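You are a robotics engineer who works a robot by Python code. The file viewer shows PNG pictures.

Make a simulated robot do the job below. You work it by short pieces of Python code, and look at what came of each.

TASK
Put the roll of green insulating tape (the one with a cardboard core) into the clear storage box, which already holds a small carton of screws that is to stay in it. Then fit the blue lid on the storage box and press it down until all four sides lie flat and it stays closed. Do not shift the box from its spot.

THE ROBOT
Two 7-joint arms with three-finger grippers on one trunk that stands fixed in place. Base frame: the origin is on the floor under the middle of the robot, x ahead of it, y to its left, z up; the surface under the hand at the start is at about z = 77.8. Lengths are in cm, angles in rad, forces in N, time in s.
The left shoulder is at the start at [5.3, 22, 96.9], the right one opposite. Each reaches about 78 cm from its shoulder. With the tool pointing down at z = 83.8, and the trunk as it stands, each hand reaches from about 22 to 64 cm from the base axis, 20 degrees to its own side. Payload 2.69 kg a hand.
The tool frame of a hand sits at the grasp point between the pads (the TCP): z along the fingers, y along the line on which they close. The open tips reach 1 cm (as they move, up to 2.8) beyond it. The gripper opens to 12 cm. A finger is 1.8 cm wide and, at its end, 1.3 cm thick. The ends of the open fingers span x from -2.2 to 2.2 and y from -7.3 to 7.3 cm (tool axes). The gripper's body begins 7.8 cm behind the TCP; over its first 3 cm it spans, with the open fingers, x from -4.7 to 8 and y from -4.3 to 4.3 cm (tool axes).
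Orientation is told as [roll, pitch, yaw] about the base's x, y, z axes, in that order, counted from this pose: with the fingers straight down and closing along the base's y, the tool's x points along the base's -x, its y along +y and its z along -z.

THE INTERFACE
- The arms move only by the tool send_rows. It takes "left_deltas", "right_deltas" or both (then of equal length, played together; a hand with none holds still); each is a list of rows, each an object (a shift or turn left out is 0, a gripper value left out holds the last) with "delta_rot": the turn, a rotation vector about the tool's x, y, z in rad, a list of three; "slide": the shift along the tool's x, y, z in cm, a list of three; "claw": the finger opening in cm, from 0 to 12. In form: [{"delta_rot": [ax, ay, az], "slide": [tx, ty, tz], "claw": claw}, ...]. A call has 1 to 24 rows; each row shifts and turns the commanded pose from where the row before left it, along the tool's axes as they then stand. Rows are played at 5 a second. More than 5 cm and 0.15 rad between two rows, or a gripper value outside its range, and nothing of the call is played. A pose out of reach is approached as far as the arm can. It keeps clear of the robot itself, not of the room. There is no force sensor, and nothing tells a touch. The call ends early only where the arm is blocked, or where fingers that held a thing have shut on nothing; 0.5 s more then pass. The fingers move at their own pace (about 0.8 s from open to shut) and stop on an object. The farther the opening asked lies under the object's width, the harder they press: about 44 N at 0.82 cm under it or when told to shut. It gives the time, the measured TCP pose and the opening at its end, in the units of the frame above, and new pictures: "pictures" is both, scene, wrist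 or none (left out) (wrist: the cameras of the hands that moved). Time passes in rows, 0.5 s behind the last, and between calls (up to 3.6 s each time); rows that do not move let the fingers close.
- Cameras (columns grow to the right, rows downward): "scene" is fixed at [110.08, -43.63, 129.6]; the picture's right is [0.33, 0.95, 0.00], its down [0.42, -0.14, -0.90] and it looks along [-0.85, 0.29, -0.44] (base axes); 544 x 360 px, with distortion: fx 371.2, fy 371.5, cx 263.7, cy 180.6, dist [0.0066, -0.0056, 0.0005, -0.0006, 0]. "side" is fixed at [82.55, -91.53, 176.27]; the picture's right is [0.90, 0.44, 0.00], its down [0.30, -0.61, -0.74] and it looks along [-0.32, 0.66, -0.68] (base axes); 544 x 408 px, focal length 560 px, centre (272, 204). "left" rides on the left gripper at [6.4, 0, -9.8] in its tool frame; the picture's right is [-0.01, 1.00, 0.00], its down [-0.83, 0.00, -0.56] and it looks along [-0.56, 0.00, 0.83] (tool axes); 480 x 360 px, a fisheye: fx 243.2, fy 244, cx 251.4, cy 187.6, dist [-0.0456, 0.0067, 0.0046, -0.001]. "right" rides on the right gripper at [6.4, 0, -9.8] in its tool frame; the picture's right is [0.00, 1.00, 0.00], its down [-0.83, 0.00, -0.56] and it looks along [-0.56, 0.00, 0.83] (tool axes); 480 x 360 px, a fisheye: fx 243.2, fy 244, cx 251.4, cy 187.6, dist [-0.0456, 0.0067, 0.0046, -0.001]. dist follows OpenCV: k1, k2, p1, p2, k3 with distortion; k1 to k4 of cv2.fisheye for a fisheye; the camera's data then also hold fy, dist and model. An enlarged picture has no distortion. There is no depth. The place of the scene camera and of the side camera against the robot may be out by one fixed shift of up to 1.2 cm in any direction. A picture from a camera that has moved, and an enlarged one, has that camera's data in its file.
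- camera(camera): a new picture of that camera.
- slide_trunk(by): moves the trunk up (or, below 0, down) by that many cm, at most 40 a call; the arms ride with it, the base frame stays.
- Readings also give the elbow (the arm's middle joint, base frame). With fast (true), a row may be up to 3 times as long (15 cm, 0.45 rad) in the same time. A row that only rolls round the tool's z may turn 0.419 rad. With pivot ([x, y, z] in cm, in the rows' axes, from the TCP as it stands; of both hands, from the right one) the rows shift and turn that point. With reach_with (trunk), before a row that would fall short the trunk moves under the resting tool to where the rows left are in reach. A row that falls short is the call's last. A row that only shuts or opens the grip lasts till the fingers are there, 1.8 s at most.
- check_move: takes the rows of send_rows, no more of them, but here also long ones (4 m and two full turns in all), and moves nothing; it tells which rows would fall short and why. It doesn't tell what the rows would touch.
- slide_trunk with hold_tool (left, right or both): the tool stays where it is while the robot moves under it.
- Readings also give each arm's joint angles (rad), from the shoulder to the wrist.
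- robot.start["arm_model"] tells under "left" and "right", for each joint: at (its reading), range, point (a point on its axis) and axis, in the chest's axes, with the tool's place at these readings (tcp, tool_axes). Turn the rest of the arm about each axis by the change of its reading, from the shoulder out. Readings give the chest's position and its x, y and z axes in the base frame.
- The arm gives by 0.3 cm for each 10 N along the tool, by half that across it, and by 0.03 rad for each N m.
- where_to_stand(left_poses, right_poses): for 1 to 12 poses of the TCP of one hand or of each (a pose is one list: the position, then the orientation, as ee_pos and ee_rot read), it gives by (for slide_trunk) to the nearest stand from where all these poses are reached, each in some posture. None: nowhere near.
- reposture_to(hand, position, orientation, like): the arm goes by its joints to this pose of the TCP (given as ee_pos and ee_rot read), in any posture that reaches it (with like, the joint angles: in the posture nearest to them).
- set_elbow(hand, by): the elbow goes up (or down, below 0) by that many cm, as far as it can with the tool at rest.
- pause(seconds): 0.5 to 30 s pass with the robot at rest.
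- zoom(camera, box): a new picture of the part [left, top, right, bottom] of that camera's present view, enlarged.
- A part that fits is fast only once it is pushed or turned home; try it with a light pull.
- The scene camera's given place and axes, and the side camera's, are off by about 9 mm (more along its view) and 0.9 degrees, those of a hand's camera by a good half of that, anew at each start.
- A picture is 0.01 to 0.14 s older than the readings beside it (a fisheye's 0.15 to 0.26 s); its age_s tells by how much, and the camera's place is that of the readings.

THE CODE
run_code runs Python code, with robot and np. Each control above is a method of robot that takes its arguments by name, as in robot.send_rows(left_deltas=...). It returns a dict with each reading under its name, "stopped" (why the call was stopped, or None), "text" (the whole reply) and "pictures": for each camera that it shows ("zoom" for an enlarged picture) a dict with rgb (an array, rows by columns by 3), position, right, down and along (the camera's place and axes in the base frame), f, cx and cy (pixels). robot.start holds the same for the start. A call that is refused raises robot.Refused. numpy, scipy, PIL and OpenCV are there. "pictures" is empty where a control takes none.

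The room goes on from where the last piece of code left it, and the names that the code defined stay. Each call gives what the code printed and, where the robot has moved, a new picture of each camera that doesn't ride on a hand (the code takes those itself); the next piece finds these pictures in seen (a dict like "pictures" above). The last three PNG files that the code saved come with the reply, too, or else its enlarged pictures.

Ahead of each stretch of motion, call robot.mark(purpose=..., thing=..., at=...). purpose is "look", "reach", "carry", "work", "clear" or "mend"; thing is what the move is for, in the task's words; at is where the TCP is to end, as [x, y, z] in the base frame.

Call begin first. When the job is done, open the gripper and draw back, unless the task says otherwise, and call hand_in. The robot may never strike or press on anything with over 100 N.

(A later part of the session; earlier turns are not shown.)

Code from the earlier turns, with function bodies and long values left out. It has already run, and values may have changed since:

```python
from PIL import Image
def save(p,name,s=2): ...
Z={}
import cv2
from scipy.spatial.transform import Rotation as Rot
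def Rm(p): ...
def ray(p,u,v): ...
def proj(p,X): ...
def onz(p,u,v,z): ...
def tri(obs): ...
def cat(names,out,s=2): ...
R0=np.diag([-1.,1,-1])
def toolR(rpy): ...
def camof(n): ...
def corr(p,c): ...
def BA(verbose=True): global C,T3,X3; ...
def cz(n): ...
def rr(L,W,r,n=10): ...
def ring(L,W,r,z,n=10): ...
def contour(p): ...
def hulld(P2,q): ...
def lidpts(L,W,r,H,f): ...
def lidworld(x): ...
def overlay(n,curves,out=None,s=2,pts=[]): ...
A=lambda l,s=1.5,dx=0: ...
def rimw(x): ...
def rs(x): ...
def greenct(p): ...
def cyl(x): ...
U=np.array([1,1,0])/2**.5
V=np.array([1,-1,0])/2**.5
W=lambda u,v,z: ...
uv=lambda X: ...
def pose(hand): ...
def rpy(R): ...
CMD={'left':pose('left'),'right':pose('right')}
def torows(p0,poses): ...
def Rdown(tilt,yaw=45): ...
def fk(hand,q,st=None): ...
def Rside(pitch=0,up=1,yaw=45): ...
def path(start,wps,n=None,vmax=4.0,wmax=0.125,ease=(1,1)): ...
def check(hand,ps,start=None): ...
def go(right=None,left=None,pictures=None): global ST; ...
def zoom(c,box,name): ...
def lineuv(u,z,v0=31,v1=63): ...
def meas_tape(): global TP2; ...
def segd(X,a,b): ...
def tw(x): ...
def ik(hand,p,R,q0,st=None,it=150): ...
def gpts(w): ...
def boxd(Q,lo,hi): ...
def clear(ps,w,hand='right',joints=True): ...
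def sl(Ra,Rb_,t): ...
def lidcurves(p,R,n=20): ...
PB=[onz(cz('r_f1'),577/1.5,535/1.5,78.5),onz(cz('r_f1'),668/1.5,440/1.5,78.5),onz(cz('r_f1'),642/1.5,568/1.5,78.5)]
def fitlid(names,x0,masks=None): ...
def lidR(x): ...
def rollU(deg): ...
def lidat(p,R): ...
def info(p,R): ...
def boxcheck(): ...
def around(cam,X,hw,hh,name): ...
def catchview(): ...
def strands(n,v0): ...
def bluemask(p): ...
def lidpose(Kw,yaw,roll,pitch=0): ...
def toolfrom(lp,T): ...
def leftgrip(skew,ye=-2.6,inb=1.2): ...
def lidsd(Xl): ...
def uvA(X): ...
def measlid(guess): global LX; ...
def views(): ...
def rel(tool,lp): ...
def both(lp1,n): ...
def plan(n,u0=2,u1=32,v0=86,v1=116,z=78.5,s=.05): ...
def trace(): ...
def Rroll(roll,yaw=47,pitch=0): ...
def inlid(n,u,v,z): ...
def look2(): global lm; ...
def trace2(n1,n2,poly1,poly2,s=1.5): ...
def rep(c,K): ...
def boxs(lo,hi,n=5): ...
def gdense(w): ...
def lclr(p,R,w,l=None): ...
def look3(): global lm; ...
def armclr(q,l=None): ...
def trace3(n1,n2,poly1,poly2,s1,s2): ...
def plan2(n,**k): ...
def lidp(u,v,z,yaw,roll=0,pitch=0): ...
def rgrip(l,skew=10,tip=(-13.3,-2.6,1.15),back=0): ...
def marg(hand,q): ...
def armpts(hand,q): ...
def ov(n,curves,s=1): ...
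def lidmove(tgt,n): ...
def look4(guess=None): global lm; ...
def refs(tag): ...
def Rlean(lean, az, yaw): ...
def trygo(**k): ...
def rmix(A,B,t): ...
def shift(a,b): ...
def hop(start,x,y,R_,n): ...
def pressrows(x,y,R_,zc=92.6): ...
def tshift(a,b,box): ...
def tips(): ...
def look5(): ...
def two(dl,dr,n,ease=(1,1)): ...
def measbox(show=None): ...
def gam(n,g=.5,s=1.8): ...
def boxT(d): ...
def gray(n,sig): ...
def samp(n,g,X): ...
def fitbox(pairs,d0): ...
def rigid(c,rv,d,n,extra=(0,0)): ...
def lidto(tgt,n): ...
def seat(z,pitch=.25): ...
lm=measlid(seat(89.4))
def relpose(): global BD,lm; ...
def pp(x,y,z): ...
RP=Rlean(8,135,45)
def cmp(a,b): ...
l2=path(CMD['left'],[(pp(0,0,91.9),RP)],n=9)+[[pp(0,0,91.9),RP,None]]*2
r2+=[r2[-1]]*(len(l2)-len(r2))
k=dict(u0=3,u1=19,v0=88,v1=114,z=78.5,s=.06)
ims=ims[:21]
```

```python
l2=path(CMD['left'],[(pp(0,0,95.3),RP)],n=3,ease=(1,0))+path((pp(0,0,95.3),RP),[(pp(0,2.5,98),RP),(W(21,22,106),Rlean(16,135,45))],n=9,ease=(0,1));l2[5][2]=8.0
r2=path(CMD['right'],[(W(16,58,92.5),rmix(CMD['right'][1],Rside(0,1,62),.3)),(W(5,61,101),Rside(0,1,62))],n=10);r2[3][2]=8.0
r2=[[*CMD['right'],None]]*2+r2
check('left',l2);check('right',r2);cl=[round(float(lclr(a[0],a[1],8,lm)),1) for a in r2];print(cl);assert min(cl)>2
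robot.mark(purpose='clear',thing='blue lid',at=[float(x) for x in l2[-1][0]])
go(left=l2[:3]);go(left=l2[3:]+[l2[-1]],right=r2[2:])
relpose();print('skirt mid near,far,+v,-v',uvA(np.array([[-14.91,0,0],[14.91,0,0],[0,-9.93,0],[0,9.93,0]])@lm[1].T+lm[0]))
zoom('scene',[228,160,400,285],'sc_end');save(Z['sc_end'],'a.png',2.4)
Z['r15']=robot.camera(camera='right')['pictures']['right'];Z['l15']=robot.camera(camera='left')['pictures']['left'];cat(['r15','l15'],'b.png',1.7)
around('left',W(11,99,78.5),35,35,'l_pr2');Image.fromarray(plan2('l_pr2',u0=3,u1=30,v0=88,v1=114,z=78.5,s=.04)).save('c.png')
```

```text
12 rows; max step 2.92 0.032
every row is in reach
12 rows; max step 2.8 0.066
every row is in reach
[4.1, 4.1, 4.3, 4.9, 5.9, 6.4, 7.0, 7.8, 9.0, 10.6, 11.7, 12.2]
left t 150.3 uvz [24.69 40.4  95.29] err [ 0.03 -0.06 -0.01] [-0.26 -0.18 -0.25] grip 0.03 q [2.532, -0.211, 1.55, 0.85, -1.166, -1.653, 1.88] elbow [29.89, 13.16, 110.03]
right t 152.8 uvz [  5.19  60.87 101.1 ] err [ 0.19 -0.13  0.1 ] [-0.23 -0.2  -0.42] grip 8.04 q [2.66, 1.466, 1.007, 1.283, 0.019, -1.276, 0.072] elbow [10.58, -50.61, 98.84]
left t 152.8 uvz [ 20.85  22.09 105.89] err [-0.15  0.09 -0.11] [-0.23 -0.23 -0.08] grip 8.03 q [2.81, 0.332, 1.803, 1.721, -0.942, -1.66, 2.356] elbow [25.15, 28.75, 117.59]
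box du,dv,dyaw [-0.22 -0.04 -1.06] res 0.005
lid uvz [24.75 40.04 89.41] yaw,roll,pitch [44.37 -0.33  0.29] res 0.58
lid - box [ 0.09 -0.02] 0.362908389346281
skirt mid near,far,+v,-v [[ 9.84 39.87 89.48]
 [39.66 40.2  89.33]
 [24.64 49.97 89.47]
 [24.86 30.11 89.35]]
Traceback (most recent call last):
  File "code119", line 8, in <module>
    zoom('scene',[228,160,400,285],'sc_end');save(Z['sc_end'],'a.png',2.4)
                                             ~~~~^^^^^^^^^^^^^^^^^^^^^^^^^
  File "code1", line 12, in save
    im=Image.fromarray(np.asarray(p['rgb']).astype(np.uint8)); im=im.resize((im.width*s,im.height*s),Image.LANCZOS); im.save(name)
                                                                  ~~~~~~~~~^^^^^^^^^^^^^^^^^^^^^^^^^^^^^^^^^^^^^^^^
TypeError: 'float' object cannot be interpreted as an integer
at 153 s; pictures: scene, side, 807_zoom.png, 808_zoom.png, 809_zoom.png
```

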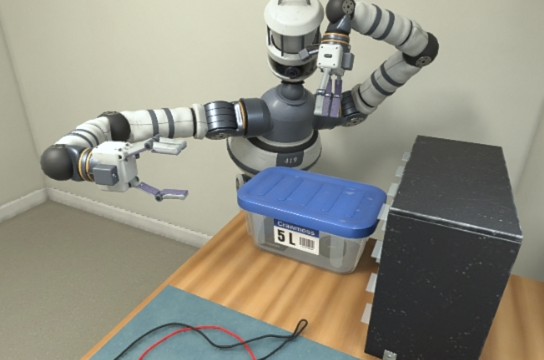

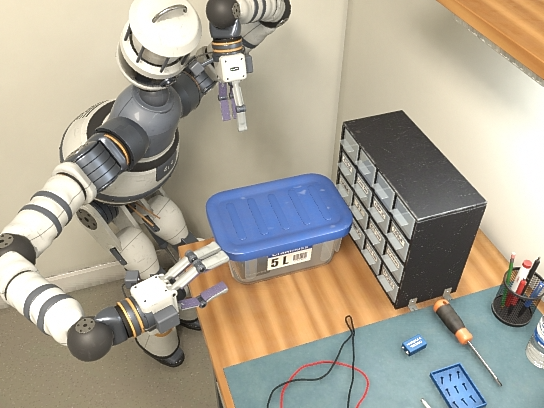

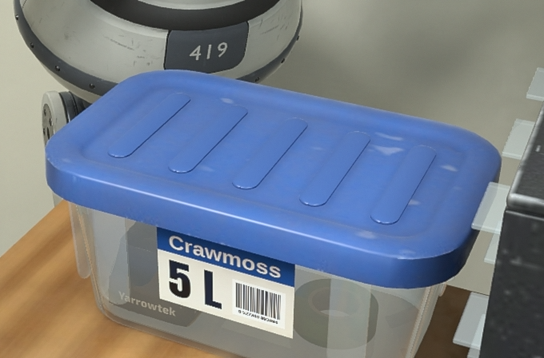

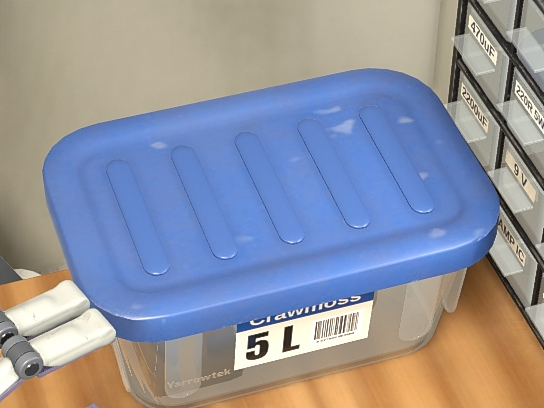

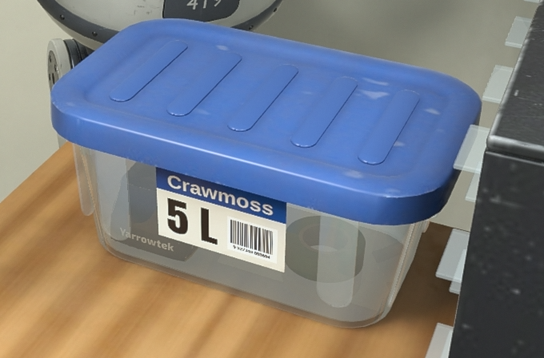

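```python
Z['r15']=robot.camera(camera='right')['pictures']['right'];Z['l15']=robot.camera(camera='left')['pictures']['left'];cat(['r15','l15'],'b.png',1.7)
around('left',W(11,99,78.5),35,35,'l_pr2');Image.fromarray(plan2('l_pr2',u0=3,u1=30,v0=88,v1=114,z=78.5,s=.04)).save('c.png')
print(lclr(*pose('left'),8,lm),lclr(*pose('right'),8,lm))
```

```text
13.485573538658427 12.011546890891024
at 153 s; pictures: b.png, c.png
```

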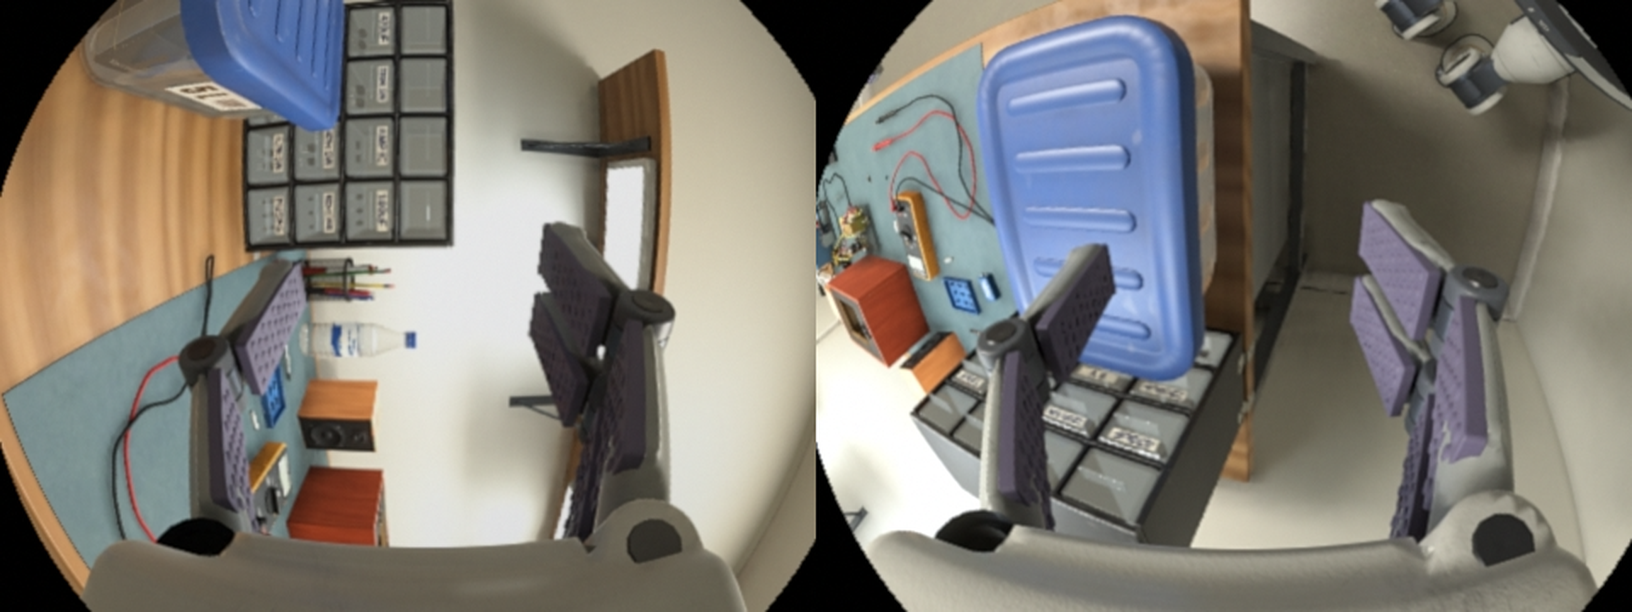

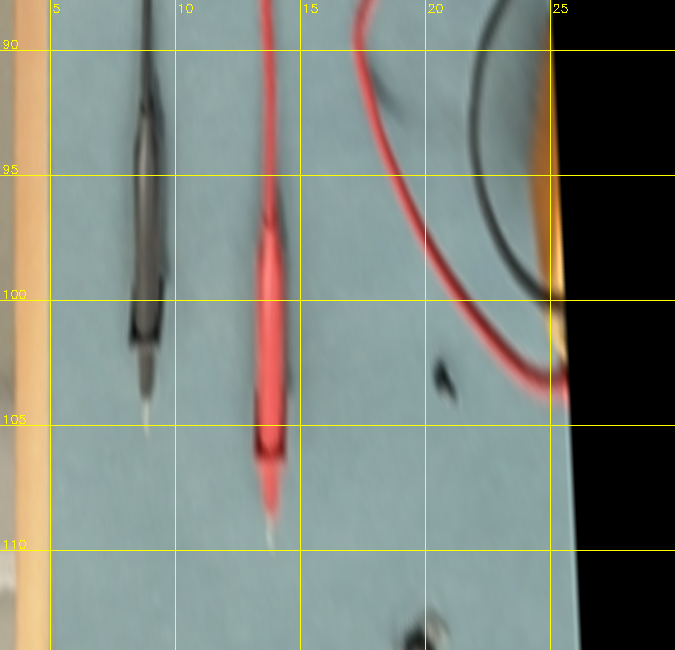

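Request:
hand_in()

```text
Handed in.
```

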